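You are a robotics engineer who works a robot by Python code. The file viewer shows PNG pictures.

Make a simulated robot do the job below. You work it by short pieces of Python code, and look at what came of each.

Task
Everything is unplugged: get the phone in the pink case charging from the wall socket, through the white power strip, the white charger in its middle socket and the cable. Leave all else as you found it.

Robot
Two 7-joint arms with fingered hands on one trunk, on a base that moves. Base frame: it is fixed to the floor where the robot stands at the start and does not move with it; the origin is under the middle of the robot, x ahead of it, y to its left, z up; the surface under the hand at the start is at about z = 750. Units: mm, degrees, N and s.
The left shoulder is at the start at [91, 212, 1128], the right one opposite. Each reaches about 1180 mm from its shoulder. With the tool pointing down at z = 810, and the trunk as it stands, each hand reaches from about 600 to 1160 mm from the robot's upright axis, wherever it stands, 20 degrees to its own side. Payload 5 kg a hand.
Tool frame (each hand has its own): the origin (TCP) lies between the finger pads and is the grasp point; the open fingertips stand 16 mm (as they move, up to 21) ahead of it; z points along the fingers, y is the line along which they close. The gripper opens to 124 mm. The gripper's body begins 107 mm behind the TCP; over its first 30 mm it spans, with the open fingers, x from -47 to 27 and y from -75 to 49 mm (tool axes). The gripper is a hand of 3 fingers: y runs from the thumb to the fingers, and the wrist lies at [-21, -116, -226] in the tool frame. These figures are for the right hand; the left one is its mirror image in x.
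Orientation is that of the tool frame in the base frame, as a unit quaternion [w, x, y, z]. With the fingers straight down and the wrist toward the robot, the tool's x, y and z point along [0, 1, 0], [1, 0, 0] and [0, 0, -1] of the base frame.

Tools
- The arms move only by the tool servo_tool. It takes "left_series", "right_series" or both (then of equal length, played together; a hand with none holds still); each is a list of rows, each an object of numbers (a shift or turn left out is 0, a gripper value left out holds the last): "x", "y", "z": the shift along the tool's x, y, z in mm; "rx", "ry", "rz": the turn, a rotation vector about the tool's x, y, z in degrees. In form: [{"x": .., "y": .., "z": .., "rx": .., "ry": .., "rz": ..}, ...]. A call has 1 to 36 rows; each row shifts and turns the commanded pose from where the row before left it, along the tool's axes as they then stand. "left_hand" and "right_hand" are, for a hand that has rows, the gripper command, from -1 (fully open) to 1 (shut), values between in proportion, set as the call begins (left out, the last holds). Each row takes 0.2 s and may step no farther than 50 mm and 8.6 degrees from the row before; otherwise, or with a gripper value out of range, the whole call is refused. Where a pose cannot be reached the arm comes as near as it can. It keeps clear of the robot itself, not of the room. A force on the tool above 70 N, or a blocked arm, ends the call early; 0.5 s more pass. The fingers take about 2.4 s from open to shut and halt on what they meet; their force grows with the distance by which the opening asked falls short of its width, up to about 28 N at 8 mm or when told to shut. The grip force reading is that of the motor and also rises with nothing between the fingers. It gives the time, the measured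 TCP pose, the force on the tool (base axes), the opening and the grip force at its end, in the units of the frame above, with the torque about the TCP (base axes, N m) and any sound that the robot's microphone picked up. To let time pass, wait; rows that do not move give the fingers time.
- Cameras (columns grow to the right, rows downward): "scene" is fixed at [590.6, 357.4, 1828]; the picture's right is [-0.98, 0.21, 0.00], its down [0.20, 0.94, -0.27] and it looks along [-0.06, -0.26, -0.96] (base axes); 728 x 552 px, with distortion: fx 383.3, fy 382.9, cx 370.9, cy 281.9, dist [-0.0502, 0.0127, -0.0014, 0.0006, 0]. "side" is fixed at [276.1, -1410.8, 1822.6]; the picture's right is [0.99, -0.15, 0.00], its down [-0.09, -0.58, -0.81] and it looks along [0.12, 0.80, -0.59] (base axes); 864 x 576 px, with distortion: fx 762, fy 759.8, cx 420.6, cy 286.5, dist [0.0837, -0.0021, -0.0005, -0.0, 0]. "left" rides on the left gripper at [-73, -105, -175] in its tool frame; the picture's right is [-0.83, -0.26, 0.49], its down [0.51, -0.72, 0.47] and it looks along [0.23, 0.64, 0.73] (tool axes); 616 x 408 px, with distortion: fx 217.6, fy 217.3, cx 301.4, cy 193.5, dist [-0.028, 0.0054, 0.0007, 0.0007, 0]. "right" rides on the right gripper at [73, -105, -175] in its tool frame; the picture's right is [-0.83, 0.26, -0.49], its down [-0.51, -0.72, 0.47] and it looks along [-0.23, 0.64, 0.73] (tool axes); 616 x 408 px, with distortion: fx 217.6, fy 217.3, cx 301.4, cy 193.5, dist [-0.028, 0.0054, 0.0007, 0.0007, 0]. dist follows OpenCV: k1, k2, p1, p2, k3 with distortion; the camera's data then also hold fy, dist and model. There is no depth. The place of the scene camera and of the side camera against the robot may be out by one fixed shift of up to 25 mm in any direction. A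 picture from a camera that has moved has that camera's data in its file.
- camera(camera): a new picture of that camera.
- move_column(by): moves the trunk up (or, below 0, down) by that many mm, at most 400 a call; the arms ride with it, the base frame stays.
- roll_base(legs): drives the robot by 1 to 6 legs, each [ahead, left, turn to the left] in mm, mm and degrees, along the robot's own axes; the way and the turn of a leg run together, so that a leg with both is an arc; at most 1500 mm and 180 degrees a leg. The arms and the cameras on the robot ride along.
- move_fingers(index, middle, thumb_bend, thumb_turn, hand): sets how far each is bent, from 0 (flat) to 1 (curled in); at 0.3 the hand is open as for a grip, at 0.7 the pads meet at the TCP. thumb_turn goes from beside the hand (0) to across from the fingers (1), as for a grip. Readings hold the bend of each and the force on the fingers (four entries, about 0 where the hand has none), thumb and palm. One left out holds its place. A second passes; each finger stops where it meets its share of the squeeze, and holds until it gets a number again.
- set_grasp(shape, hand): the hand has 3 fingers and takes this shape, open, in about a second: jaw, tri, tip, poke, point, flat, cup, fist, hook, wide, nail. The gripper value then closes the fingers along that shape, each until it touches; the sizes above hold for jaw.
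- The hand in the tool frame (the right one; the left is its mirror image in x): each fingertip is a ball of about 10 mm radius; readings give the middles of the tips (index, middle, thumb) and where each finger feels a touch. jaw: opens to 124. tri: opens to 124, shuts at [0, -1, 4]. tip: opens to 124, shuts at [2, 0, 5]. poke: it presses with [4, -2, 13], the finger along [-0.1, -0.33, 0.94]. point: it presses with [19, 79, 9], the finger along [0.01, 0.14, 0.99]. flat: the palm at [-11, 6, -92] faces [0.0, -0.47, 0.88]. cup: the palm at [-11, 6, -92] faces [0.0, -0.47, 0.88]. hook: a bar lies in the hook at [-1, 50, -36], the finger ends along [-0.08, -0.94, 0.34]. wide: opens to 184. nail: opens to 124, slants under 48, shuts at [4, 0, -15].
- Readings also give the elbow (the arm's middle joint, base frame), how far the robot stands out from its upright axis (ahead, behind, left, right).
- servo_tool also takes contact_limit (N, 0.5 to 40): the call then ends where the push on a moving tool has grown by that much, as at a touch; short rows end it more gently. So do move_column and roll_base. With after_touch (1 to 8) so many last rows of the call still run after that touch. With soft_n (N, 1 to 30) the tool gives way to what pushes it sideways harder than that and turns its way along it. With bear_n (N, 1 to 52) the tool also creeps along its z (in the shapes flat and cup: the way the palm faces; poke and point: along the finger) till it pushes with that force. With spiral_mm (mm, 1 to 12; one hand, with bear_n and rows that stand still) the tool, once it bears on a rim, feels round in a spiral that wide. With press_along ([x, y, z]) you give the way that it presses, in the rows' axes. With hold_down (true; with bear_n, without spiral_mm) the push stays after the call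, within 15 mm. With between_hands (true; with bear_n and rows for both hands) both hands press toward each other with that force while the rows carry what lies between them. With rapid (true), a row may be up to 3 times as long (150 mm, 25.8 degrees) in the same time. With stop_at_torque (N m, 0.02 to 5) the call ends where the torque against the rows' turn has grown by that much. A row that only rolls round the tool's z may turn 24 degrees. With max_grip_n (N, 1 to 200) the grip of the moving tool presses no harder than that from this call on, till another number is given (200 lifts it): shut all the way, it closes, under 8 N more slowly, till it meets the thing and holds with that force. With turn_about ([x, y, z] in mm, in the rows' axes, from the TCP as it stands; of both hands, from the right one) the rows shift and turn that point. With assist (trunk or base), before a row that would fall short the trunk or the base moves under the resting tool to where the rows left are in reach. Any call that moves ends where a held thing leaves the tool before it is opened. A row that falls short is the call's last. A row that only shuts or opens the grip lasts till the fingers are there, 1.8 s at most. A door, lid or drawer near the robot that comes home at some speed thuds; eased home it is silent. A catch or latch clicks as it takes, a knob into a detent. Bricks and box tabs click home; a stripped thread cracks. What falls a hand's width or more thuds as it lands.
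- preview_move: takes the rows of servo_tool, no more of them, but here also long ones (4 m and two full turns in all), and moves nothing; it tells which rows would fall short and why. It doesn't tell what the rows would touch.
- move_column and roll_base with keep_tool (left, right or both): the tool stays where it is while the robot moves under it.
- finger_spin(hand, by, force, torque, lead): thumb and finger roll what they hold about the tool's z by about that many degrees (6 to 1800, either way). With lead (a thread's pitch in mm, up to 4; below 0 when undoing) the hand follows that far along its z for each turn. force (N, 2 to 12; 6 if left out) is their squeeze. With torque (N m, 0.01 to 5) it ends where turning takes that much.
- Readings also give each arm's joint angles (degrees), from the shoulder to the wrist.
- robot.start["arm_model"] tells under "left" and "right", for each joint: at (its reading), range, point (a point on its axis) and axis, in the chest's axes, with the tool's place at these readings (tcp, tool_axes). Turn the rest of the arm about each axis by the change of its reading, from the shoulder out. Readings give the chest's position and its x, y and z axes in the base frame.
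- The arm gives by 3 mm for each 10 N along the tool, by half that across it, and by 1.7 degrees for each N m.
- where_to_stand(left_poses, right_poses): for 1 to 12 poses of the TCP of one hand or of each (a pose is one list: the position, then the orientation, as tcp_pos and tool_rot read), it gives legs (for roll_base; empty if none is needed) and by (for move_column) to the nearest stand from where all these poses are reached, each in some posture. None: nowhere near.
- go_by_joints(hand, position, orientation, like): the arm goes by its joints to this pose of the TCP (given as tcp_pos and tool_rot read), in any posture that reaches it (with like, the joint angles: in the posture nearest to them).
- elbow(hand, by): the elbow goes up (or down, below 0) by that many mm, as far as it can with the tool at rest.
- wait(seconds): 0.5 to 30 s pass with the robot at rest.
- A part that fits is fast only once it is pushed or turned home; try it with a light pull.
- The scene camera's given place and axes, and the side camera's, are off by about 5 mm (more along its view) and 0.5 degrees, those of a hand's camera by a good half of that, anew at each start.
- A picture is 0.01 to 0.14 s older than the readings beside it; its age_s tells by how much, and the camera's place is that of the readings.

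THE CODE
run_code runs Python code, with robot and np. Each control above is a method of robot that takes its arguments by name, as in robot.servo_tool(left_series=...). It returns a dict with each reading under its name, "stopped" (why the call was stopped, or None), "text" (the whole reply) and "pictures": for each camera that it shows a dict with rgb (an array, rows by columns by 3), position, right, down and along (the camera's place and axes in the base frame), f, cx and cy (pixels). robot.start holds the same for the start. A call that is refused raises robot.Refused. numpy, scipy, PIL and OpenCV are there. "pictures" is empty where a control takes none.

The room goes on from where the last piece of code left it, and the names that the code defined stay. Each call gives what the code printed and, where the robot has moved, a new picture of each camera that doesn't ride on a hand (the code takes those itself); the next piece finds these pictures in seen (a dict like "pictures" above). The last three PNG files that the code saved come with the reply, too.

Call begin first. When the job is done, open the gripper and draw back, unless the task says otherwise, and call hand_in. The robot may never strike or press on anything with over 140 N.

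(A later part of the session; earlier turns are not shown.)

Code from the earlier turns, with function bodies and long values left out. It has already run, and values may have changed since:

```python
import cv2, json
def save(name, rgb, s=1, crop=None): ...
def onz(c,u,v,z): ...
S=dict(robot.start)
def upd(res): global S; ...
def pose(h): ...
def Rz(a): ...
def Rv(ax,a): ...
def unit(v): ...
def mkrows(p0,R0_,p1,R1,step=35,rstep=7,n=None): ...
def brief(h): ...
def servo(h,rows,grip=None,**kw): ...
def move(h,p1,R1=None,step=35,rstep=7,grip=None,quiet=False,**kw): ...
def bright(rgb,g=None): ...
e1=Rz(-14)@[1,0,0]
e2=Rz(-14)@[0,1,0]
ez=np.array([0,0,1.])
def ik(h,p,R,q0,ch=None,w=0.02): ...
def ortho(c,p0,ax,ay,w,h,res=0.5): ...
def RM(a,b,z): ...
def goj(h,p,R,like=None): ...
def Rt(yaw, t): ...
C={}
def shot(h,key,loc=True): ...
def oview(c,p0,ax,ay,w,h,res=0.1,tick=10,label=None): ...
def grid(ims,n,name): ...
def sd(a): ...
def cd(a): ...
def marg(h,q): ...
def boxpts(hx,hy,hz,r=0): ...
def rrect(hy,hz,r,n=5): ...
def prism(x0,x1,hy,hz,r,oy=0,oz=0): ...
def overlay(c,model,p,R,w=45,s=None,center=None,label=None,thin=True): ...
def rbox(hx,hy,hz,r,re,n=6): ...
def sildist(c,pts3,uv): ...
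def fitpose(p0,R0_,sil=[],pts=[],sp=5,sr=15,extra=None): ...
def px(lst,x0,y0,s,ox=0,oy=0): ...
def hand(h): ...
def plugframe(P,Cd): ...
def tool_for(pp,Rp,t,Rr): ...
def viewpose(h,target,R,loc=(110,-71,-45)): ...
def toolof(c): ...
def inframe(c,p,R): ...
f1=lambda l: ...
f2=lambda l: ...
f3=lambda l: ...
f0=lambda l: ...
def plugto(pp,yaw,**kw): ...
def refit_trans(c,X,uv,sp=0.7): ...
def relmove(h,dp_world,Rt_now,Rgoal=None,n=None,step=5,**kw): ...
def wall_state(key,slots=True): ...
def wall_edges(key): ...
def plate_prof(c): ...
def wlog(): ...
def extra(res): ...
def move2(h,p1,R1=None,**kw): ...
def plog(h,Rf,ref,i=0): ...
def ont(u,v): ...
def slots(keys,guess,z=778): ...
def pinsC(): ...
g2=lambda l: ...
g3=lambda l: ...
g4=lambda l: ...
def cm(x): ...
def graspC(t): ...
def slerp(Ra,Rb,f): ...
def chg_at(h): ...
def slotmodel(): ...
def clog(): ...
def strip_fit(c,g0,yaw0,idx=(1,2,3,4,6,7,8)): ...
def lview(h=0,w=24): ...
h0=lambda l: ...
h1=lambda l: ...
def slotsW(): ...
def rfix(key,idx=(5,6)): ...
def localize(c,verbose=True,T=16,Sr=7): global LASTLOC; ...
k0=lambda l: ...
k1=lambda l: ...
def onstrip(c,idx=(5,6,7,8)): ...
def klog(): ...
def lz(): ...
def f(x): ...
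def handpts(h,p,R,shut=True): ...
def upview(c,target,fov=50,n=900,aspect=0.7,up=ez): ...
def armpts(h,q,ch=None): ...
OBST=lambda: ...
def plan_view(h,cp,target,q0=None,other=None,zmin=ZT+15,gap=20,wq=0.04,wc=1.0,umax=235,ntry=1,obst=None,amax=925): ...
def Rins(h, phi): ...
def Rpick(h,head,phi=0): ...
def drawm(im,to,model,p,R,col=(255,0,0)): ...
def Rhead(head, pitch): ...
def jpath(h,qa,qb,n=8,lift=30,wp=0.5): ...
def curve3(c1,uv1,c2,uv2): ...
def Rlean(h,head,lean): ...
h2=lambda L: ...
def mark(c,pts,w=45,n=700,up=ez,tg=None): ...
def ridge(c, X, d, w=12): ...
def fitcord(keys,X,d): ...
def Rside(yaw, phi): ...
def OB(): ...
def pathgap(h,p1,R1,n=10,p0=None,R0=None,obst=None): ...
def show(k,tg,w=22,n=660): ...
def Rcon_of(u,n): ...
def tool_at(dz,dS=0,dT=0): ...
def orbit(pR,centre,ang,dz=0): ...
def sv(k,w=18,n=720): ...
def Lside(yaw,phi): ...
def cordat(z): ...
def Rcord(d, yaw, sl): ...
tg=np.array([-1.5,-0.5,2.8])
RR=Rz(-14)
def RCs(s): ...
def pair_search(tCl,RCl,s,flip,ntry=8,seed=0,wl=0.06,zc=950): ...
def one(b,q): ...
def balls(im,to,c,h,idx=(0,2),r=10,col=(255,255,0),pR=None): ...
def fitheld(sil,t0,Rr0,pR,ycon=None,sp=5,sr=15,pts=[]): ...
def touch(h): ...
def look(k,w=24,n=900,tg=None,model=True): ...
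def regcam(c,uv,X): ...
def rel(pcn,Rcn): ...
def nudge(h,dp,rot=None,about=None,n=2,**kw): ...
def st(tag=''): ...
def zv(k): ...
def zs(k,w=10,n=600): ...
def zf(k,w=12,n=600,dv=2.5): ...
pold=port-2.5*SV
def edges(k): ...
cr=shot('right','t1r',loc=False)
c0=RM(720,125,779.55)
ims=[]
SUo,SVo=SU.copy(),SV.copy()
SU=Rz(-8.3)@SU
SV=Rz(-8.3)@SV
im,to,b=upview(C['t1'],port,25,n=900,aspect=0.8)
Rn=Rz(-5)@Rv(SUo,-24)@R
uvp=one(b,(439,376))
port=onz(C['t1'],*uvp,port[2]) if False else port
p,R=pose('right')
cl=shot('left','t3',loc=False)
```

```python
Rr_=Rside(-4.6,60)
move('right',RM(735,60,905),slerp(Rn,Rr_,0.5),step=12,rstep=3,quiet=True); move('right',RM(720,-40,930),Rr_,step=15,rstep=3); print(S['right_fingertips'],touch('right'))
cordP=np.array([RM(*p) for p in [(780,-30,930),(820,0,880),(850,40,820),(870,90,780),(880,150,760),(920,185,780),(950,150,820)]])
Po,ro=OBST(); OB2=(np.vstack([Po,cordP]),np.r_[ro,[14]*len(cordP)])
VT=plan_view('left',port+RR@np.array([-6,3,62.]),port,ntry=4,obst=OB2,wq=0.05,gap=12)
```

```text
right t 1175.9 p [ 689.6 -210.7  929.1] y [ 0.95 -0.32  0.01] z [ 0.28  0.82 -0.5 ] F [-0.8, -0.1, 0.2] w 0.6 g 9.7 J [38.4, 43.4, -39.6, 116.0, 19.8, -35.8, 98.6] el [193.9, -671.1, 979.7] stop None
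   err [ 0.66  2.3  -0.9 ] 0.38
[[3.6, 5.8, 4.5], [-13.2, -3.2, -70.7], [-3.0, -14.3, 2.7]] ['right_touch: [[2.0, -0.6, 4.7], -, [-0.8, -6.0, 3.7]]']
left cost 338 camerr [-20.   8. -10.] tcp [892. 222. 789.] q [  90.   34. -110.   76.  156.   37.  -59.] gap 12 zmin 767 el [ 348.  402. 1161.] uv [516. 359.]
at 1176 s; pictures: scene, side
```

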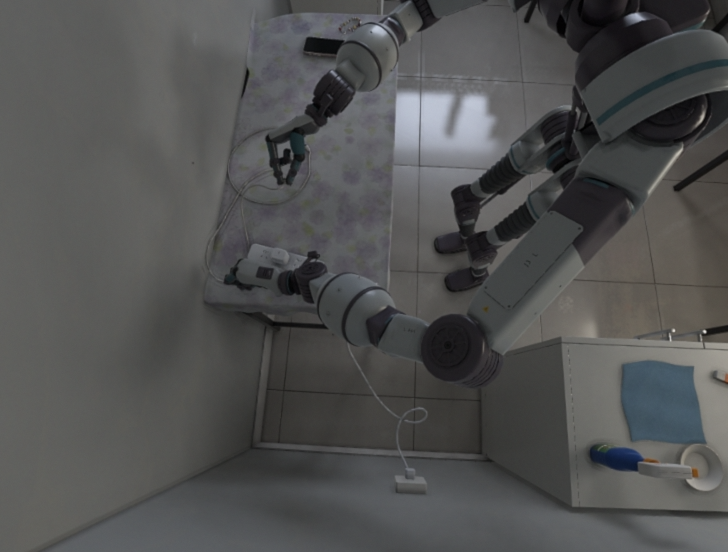

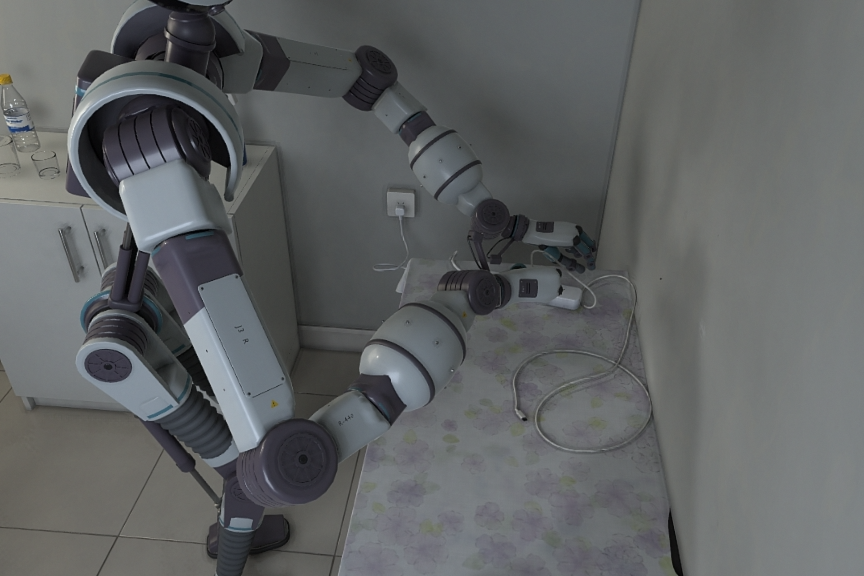

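```python
VT=(VT[0]+6*ez-3*e1,VT[1]); pathgap('left',*VT,obst=OB2)
p,R=pose('left'); move('left',p+30*ez,R,quiet=True); move('left',VT[0]+15*ez,VT[1],quiet=True); move('left',*VT,contact_limit=4); upd(robot.wait(seconds=0.6))
c=shot('left','t4',loc=False); save('b.png',bright(c['rgb']),2)
save('a.png',oview(c,port,SV,-SU,24,16,res=0.02,tick=1))
```

```text
path gap 15 zmin 767 amax 918 rot 17
left t 1181.2 p [915.4   2.2 793.9] y [ 0.82 -0.15  0.56] z [ 0.55 -0.09 -0.83] F [-0.5, -0.1, 0.6] w 6.7 g 0.0 J [87.7, 35.5, -106.6, 77.2, 156.4, 36.7, -62.6] el [425.1, 311.1, 1156.4] stop None
   err [-1.22  1.49 -1.21] 0.26
at 1182 s; pictures: scene, side, b.png, a.png
```

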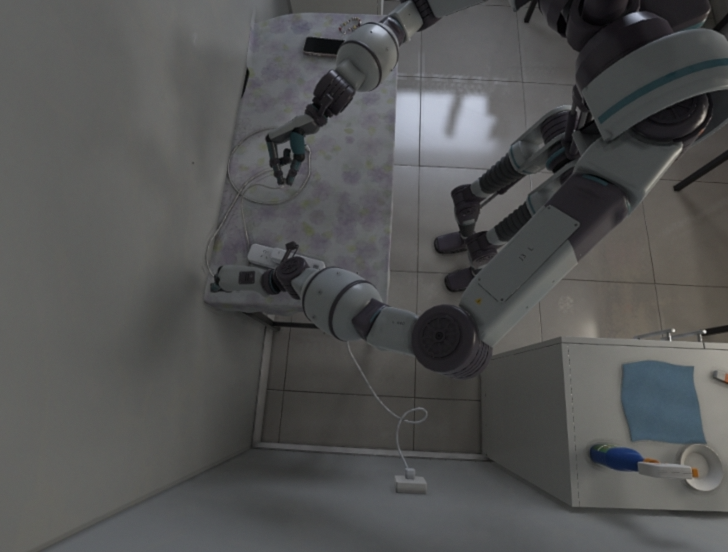

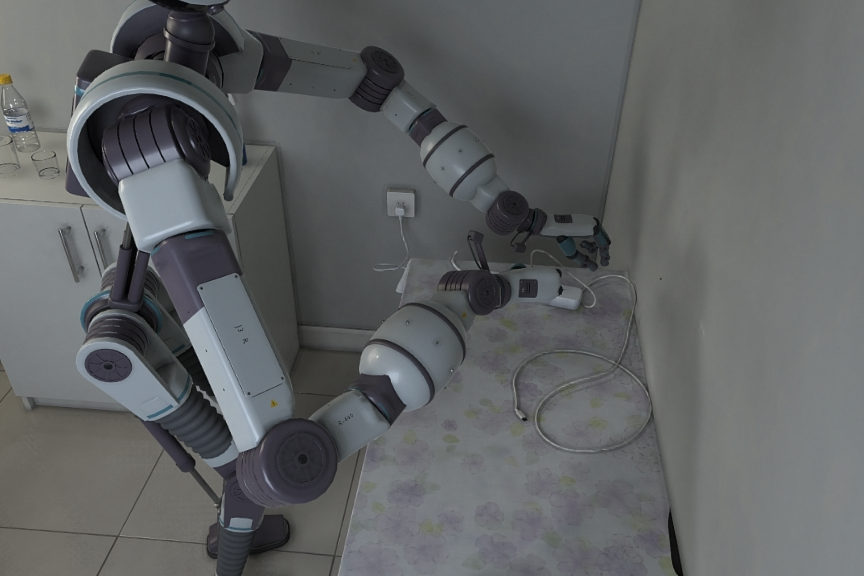

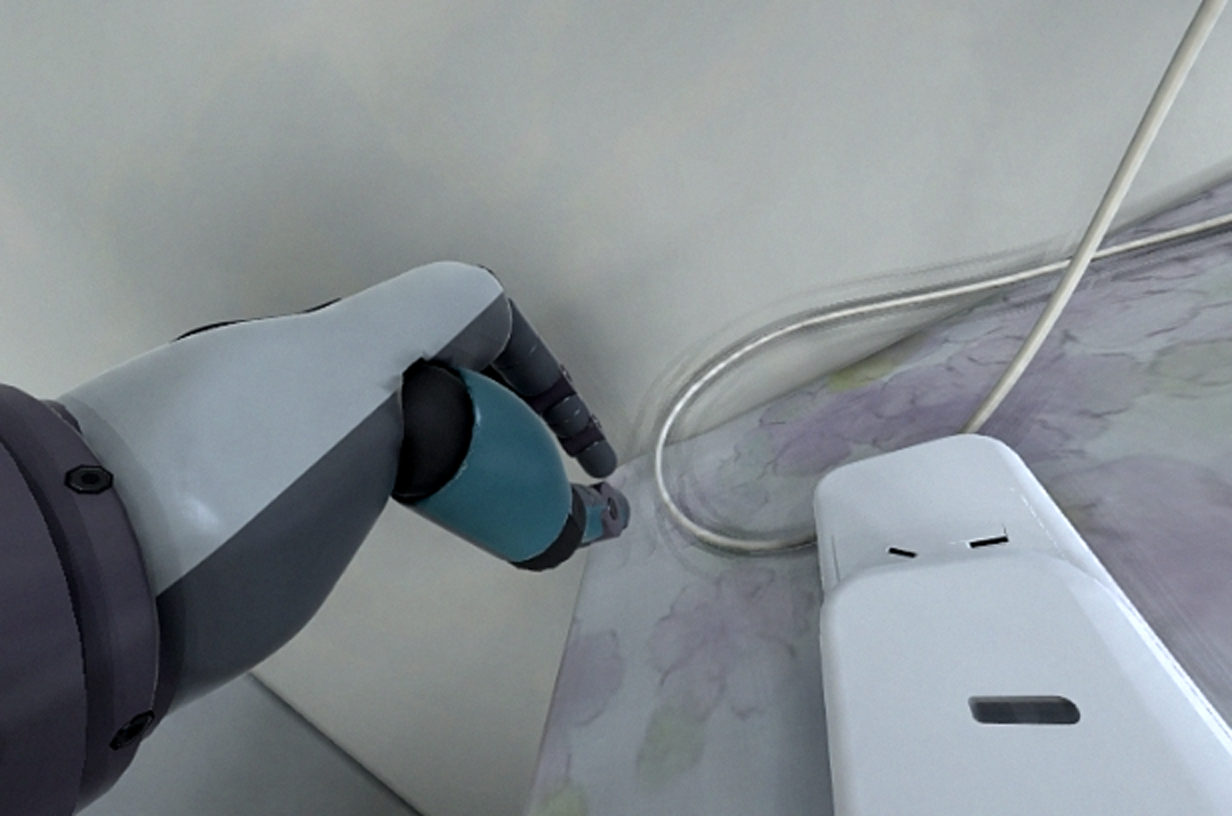

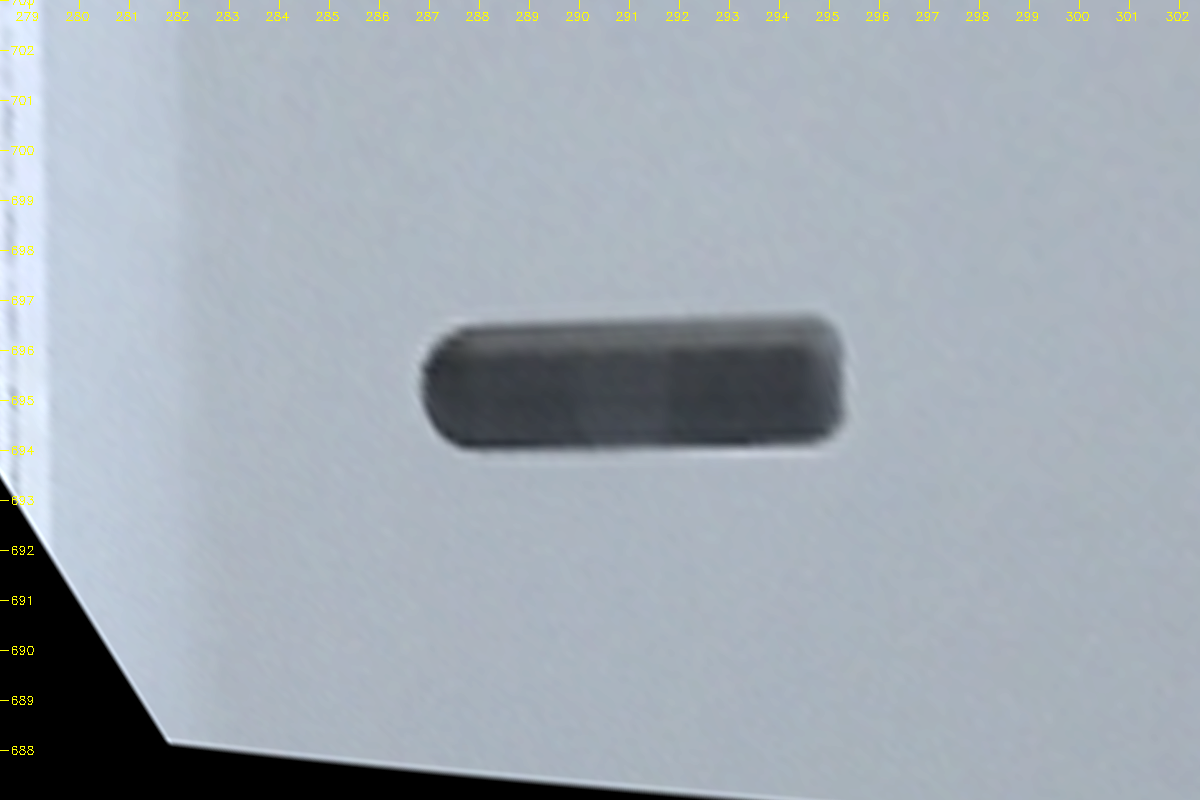

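```python
ims=[]
for k in ('s6','s8','s9','s12','s13','s15','s16','s17'):
    im=ortho(C[k],pold+17*ez+3*SVo,-SVo,-ez,26,48,0.06)[0]; im=bright(im)
    for z in range(0,40,5):
        Y=int((41-z)/0.06); cv2.line(im,(0,Y),(12,Y),(255,255,0),1); cv2.putText(im,str(z),(14,Y+4),0,0.4,(255,255,0),1)
    cv2.putText(im,k,(200,790),0,0.7,(255,0,0),2); ims.append(im)
grid(ims,4,'a.png')
```

```text
at 1182 s; pictures: a.png
```

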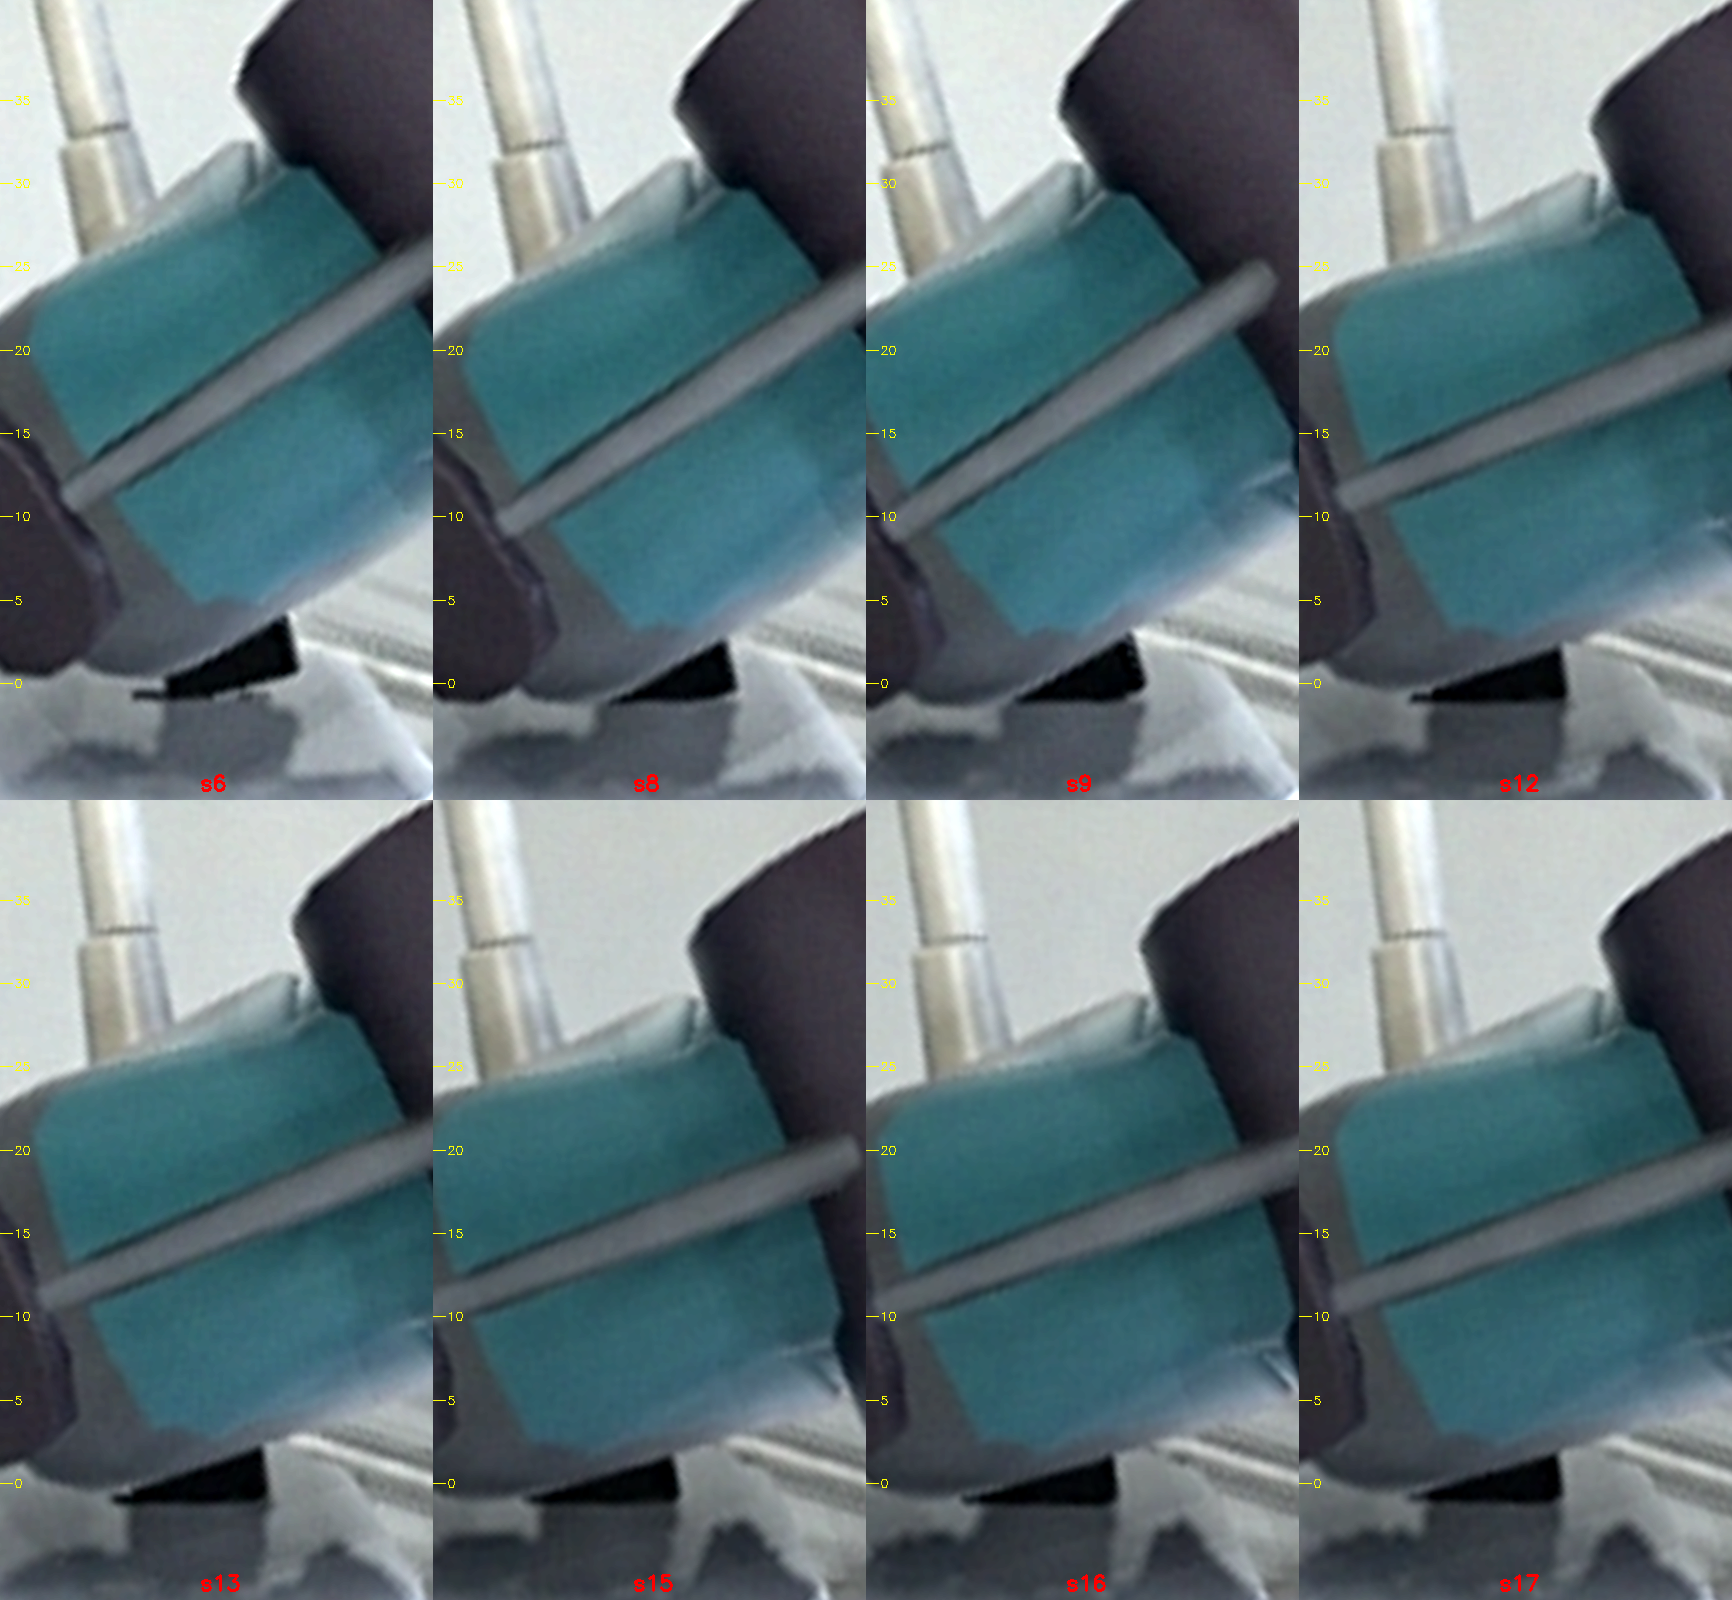

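```python
p,R=pose('left'); move('left',p+70*ez-20*e1,R,quiet=True)
RD=Rt(-14,0); pD=RM(660,235,900)
q_,e_=ik('left',pD,RD,[70,30,-60,95,40,-70,30]); print(q_,e_)
try:
    goj('left',pD,RD,like=q_)
except Exception as ex: print('refused',ex)
upd(robot.wait(seconds=0.5)); c=shot('left','t5',loc=False)
save('a.png',oview(c,RM(720,135,779.5),-e2,-e1,170,260,res=0.25,tick=20)); print(S['right_fingertips'],touch('right'))
```

```text
[ 61.27  52.49 -52.93 111.78  41.35 -65.83  38.19] 0.003232854221615419
left t 1187.2 p [697.8  68.7 899.8] y [ 0.97 -0.24 -0.  ] z [-0.  0. -1.] F [-1.0, 0.1, -0.6] w 6.7 g 0.1 J [61.0, 52.5, -52.5, 111.7, 41.6, -66.0, 37.9] el [274.0, 424.3, 1099.4] stop None
[[4.6, 6.7, 6.1], [-13.2, -3.2, -70.7], [-1.3, -13.1, 3.7]] ['right_touch: [[3.2, -0.7, 5.1], -, [1.3, -5.7, 3.5]]']
at 1188 s; pictures: scene, side, a.png
```

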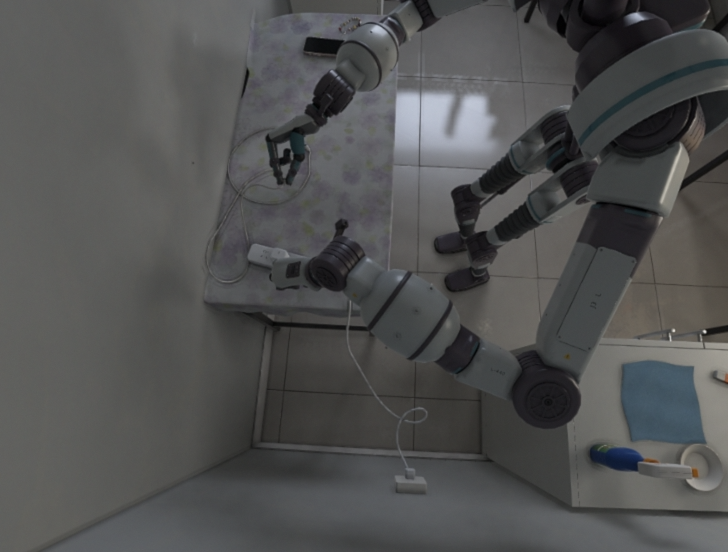

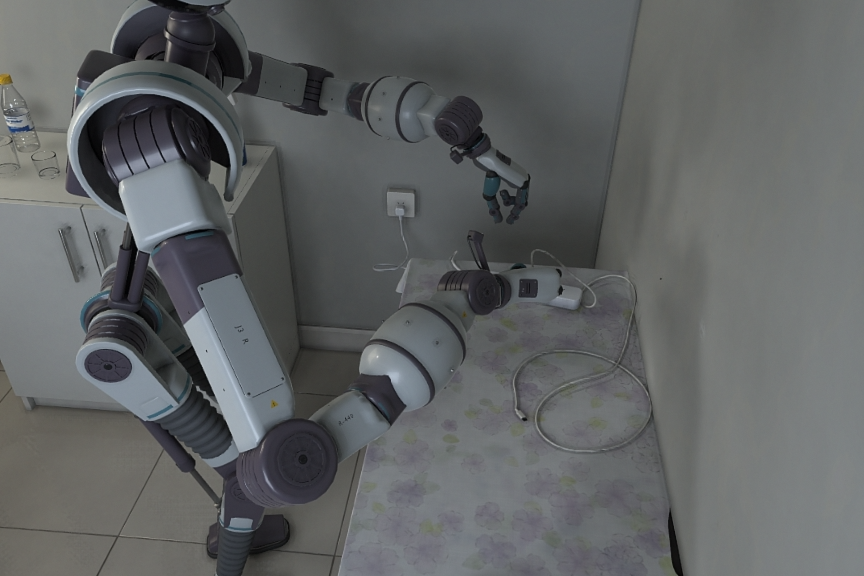

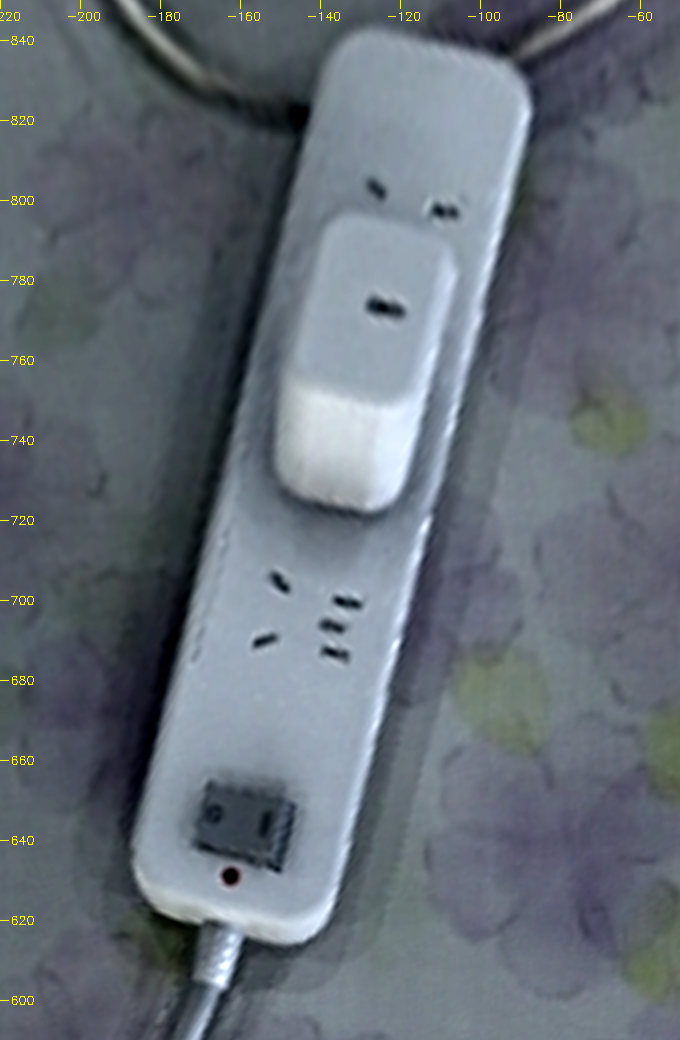

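```python
move('left',RM(657,212,810),RD,quiet=True); move('left',RM(657,212,772),RD,step=10,contact_limit=4)
move('left',RM(657,156,772),RD,step=6,contact_limit=8)
move('left',RM(657,185,772),RD,step=15,quiet=True); move('left',RM(660,200,900),RD,quiet=True); upd(robot.wait(seconds=1)); c=shot('left','t6',loc=False)
o1=oview(c,RM(720,115,779.5),-e2,-e1,170,280,res=0.3,tick=20)
c0=robot.start['pictures']['scene']; print(c0.keys())
c0=dict(c0); 
for k in ('dist','fy','model'):
    if k not in c0: c0[k]=seen['scene'].get(k)
grid([o1,oview(c0,RM(720,115,779.5),-e2,-e1,170,280,res=0.3,tick=20)],2,'a.png')
```

```text
left t 1191.5 p [687.9  47.6 772.2] y [ 0.97 -0.24  0.  ] z [ 0. -0. -1.] F [-0.1, 0.0, 0.0] w 6.7 g 0.1 J [53.3, 47.8, -55.9, 104.6, 31.1, -56.8, 40.0] el [255.1, 398.5, 1041.3] stop None
   err [-0.87  0.84  0.2 ] 0.26
left t 1194.3 p [675.2  -5.6 773.2] y [ 0.97 -0.24 -0.01] z [-0.    0.01 -1.  ] F [-0.4, 2.2, -0.1] w 5.5 g 0.1 J [53.1, 43.1, -56.6, 106.5, 26.6, -62.3, 43.0] el [269.4, 368.7, 1016.6] stop None
   err [-0.02  1.98  1.2 ] 0.48
dict_keys(['position', 'right', 'down', 'along', 'f', 'cx', 'cy', 'fy', 'dist', 'model', 'age_s', 'rgb'])
at 1198 s; pictures: scene, side, a.png
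```

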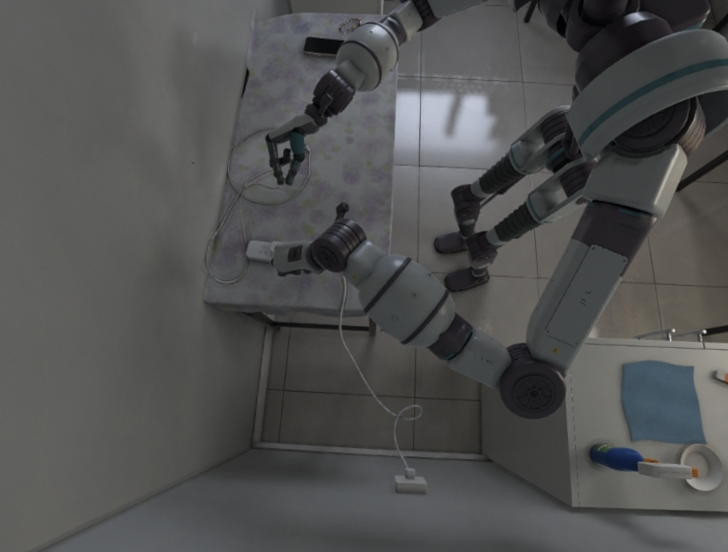

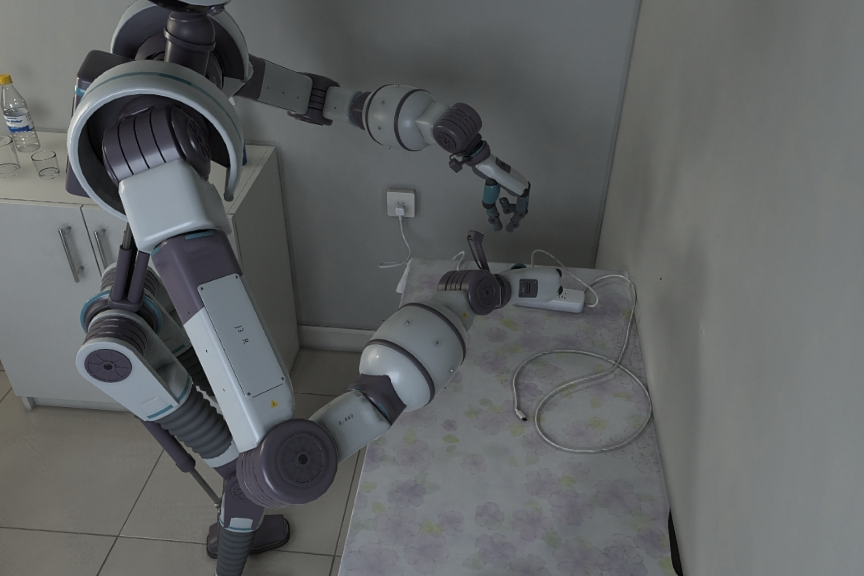

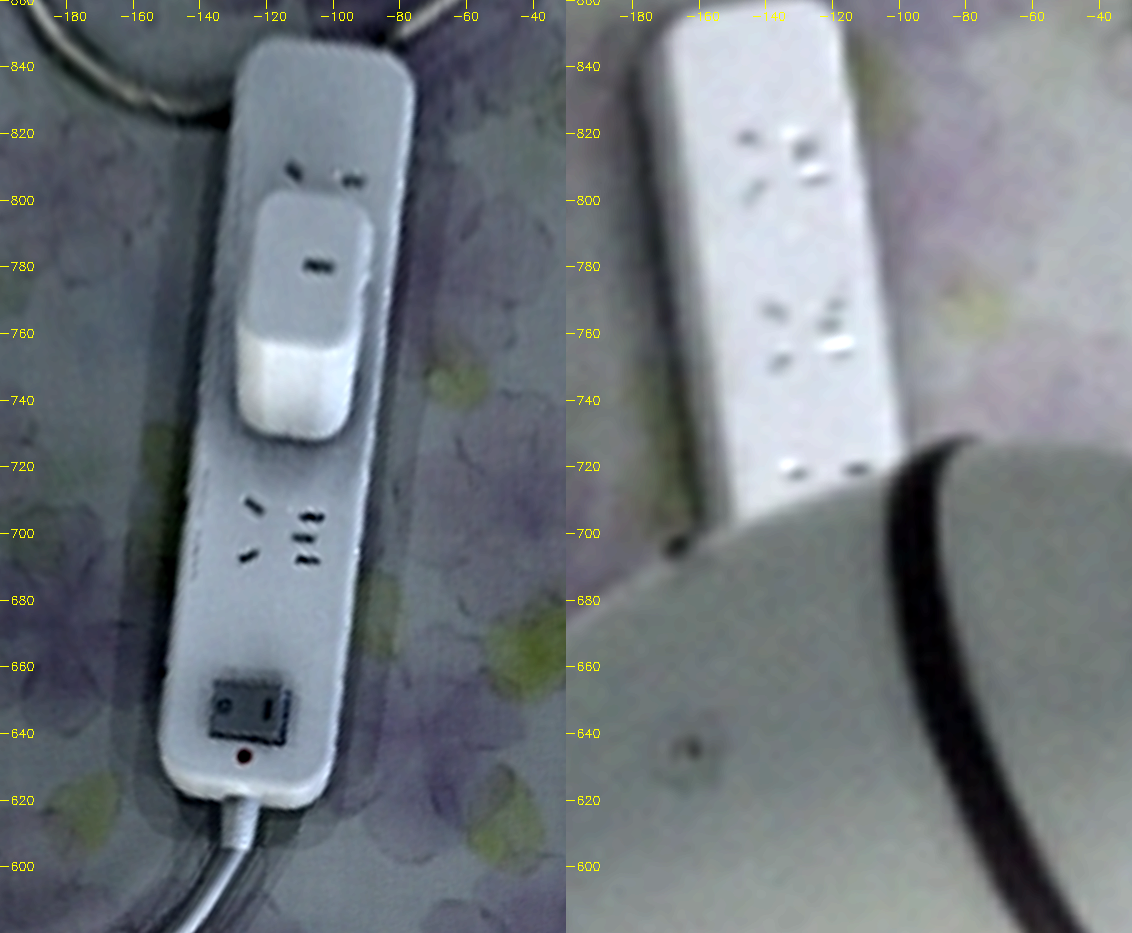

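```python
move('right',RM(710,-50,985),Rside(-4.6,35),step=15,rstep=3); print(S['right_fingertips'],touch('right'))
for key,p,R in [('u1',RM(730,130,960),Lside(0,45)),('u2',RM(830,120,960),Lside(-15,50)),('u3',RM(760,120,900),Lside(0,70))]:
    g=pathgap('left',p,R)
    if g>15:
        move('left',p,R); robot.wait(seconds=0.6); shot('left',key,loc=False)
shot('right','u1r',loc=False)
pr,Rr=pose('right'); UV={}
ims=[]
for k in ('u1','u2','u3','u1r'):
    im,to,b=upview(C[k],pr+30*e1+20*e2-10*ez,130,n=900,aspect=0.9); UV[k]=b; ims.append(im)
grid(ims,2,'a.png')
```

```text
right t 1199.9 p [ 677.  -221.5  986.2] y [ 0.95 -0.32 -0.  ] z [ 0.18  0.54 -0.82] F [0.8, 1.0, -0.4] w 0.1 g 9.2 J [55.6, 44.4, -47.1, 123.8, 27.1, -70.6, 91.4] el [281.9, -677.2, 1039.5] stop None
   err [ 0.19 -1.22  1.2 ] 0.25
[[3.8, 7.0, 4.4], [-13.2, -3.2, -70.7], [-3.1, -13.6, 3.3]] ['right_touch: [[2.0, -1.2, 5.3], -, [-1.0, -6.3, 4.5]]']
path gap 87 zmin 878 amax 791 rot 45
left t 1202.0 p [739.6 -50.7 961.2] y [ 0.97 -0.25  0.  ] z [-0.17 -0.69 -0.7 ] F [-0.7, -0.6, 0.7] w 7.6 g 0.0 J [56.9, 42.9, -40.3, 97.4, 79.9, -50.2, 29.4] el [291.5, 369.6, 1041.6] stop None
   err [-0.17 -0.24  1.2 ] 0.45
path gap 107 zmin 938 amax 905 rot 15
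left t 1204.7 p [835.9 -86.6 957.8] y [ 0.87 -0.49 -0.  ] z [-0.37 -0.67 -0.65] F [-0.4, -0.8, 0.9] w 7.6 g 0.1 J [69.4, 26.9, -40.1, 65.8, 96.8, -64.9, -0.2] el [402.1, 259.8, 1056.6] stop None
   err [ 1.52 -2.24 -2.2 ] 0.34
path gap 48 zmin 875 amax 907 rot 25
left t 1207.0 p [765.4 -65.8 902.8] y [ 0.97 -0.23  0.01] z [-0.22 -0.91 -0.34] F [-0.7, 0.1, 0.5] w 7.6 g 0.1 J [48.5, 31.4, -30.4, 79.2, 106.0, -48.8, 5.5] el [279.0, 297.1, 969.3] stop None
   err [-1.06  1.63  2.8 ] 0.59
at 1208 s; pictures: scene, side, a.png
```

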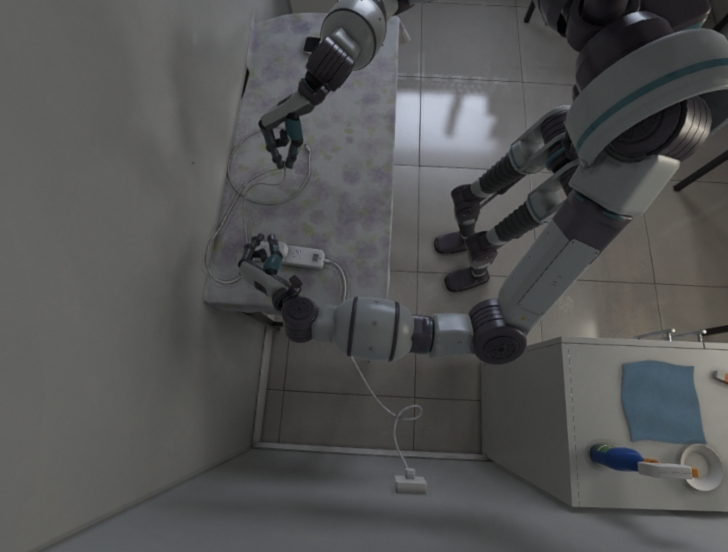

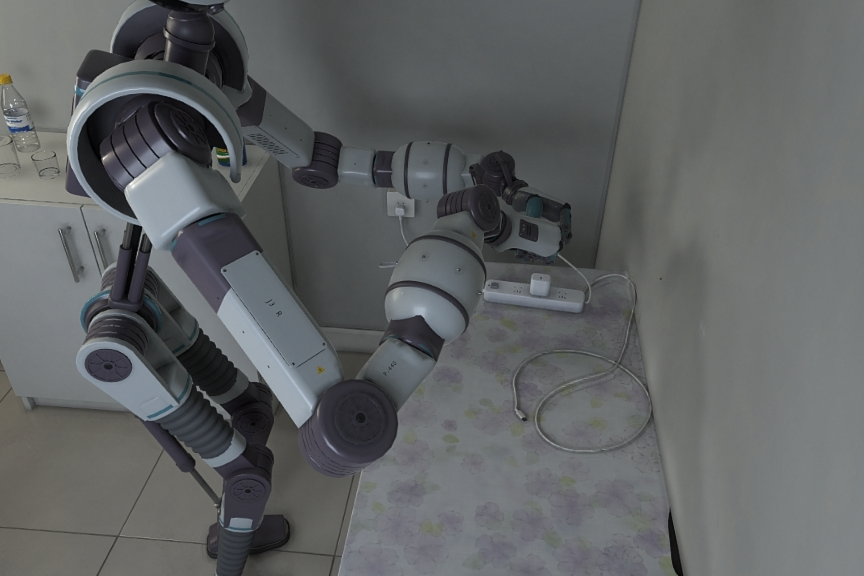

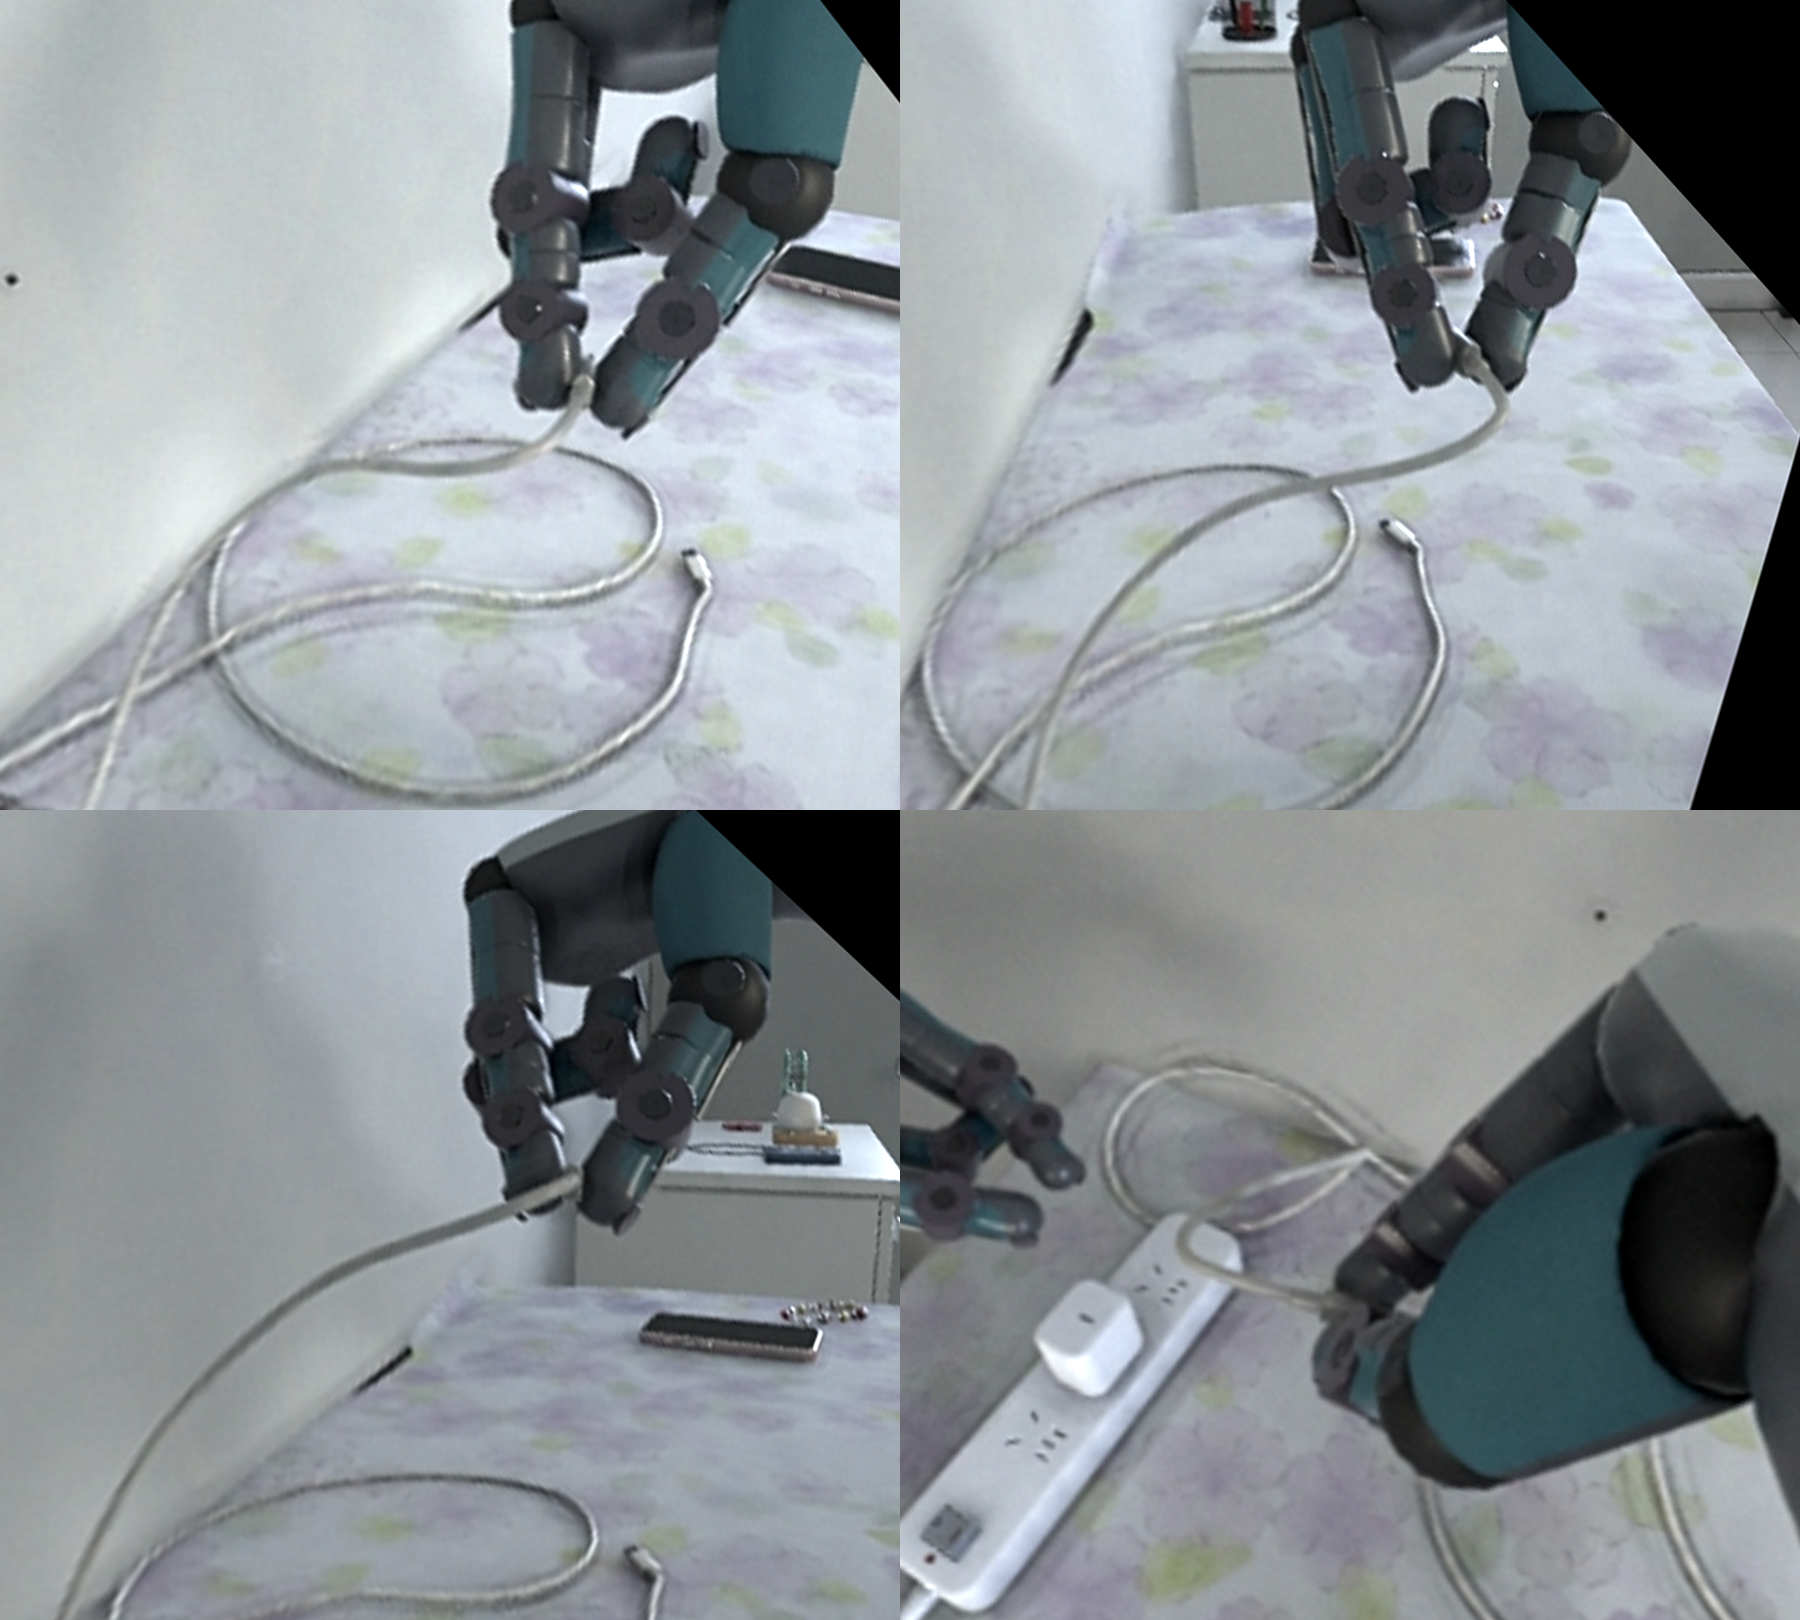

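```python
w1=UV['u1']([(578,410),(560,435),(535,452),(500,464),(450,468),(400,466),(350,466),(310,472),(270,495),(235,525),(200,565)])
w3=UV['u3']([(580,368),(570,372),(540,385),(500,400),(450,420),(400,437),(350,460),(300,492),(250,535),(200,585),(150,650),(110,710)])
wr=UV['u1r']([(440,497),(400,490),(350,480),(310,465),(287,445),(288,420),(310,397),(350,378),(400,360),(450,347),(468,345)])
w2=UV['u2']([(570,362),(592,385),(603,405),(595,425),(565,445),(520,463),(470,475),(420,485),(370,500),(320,520),(270,553),(220,598),(180,655)])
Xa=curve3(C['u1'],w1,C['u1r'],wr); print(); Xb=curve3(C['u1'],w1,C['u3'],w3); print(); Xc_=curve3(C['u1'],w1,C['u2'],w2)
```

```text
[694.2 -11.4 999. ] miss 0.0 127
[701.1 -19.  985. ] miss 0.0 78
[711.6 -29.2 970.1] miss 0.0 33
[708.4   3.3 987.5] miss 0.1 187
[721.4   5.  983.3] miss 0.0 234
[738.3   0.8 975.9] miss 0.1 279
[758.3  -5.7 965.5] miss 0.0 318
[776.4 -11.6 954. ] miss 0.0 349
[792.9 -12.3 939.4] miss 0.0 374
[805.9  -9.2 925.1] miss 0.0 384
[815.8  -0.9 910.8] miss 0.0 361

[699.8 -25.7 989.8] miss 2.0 0
[697.6  -8.2 992.6] miss 0.7 0
[700.    1.5 992.5] miss 0.1 42
[707.4   5.7 989.3] miss 0.0 80
[721.3   5.1 983.3] miss 0.1 125
[738.4   0.7 975.8] miss 0.0 168
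[757.5  -4.5 966.5] miss 0.0 212
[775.5 -10.4 955. ] miss 0.1 249
[790.4  -9.2 942.3] miss 0.1 284
[800.8  -3.2 931.1] miss 0.1 314
[807.1   8.2 921.2] miss 0.0 342

[701.1 -32.6 985.1] miss 0.1 18
[699.6 -14.8 987.9] miss 0.0 53
[701.7  -2.9 989.3] miss 0.0 84
[707.4   5.7 989.3] miss 0.0 114
[714.4  19.1 994.5] miss 0.0 134
[ 720.1   32.8 1001.9] miss 0.0 145
[ 726.6   43.1 1006.4] miss 0.0 162
[766.8   1.8 965.6] miss 0.0 278
[792.4 -11.7 940. ] miss 0.1 333
[810.2 -14.2 920. ] miss 0.1 369
[821.7  -7.5 904.7] miss 1.8 399
at 1208 s; pictures: none, as the robot has not moved
```

```python
Xc=RM(758,-5,966); dc=unit(RM(738.3,0.8,975.9)-RM(776,-11,954.5))
_,_,PA,rA=armpts('right',np.array(S['right_joint angles'])); q0=np.array(S['left_joint angles'])
up_=unit(ez-dc*dc[2]); lf=unit(np.cross(dc,up_)); lf=lf*np.sign(lf@e2); out=[]
alt=[handpts('right',RM(700,-40,985),Rside(-4.6,-15)),handpts('right',RM(700,0,930),Rside(-4.6,60))]
for psi in (0,20,40,60,80,100):
  for sl in (-30,-15,0,15,30):
    for sg in (1,-1):
        hdir=-(cd(psi)*up_+sd(psi)*lf); z=cd(sl)*hdir+sd(sl)*dc; y=sg*unit(np.cross(dc,hdir)); R=np.stack([np.cross(y,z),y,z],1); p=Xc-R@tg
        q,e=ik('left',p,R,q0); _,_,P,r=armpts('left',q)
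        gs=[(np.linalg.norm(P[:,None]-A[None],axis=2)-r[:,None]-ra[None]).min() for A,ra in [(PA,rA)]+alt]
        if e<1 and gs[0]>5 and (P@e1+r).max()<925 and marg('left',q)>8:
            print(psi,sl,sg,'gaps',np.round(gs),'amax %.0f zmin %.0f'%((P@e1+r).max(),(P[:,2]-r).min()),q.round(0)); out.append((psi,sl,sg,p,R,q))
```

```text
20 -15 1 gaps [  5. -13.  -1.] amax 909 zmin 946 [  80.   11.  -47.   54.  102. -101.  -71.]
40 -30 1 gaps [ 16. -12.  -1.] amax 832 zmin 946 [ 67.  18. -36.  69. 107. -84. -71.]
40 -15 1 gaps [19. -4. -1.] amax 890 zmin 946 [ 73.  11. -37.  52. 110. -97. -69.]
60 -30 1 gaps [27. -0. -1.] amax 811 zmin 903 [ 58.  16. -26.  69. 114. -78. -69.]
60 -30 -1 gaps [26.  5. -3.] amax 873 zmin 942 [  81.   23.  -59.   82.   79. -101.  139.]
60 -15 1 gaps [28.  7. -1.] amax 857 zmin 929 [ 65.  11. -27.  52. 118. -93. -67.]
80 -30 1 gaps [28. 11. -1.] amax 803 zmin 854 [ 49.  11. -17.  70. 120. -72. -67.]
80 -30 -1 gaps [26. 15. -3.] amax 868 zmin 930 [ 77.  26. -57.  80.  93. -92. 141.]
80 -15 1 gaps [28. 17. -1.] amax 825 zmin 865 [ 57.   8. -18.  54. 124. -88. -66.]
80 -15 -1 gaps [26. 15. -3.] amax 910 zmin 926 [  82.   22.  -61.   66.  102. -100.  125.]
80 0 1 gaps [28. 17. -1.] amax 864 zmin 842 [  67.    2.  -18.   30.  126. -105.  -66.]
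100 -30 1 gaps [28. 17. -1.] amax 800 zmin 810 [ 41.   4.  -8.  73. 124. -66. -65.]
100 -30 -1 gaps [25. 15. -5.] amax 848 zmin 920 [ 74.  31. -59.  79. 110. -80. 142.]
100 -15 1 gaps [28. 18. -1.] amax 809 zmin 801 [ 49.   3.  -8.  57. 130. -81. -64.]
100 -15 -1 gaps [26. 16. -3.] amax 890 zmin 911 [ 76.  25. -59.  65. 117. -92. 125.]
100 0 1 gaps [29. 18. -1.] amax 832 zmin 772 [ 59.  -1.  -8.  36. 134. -99. -64.]
at 1208 s; pictures: none, as the robot has not moved
```

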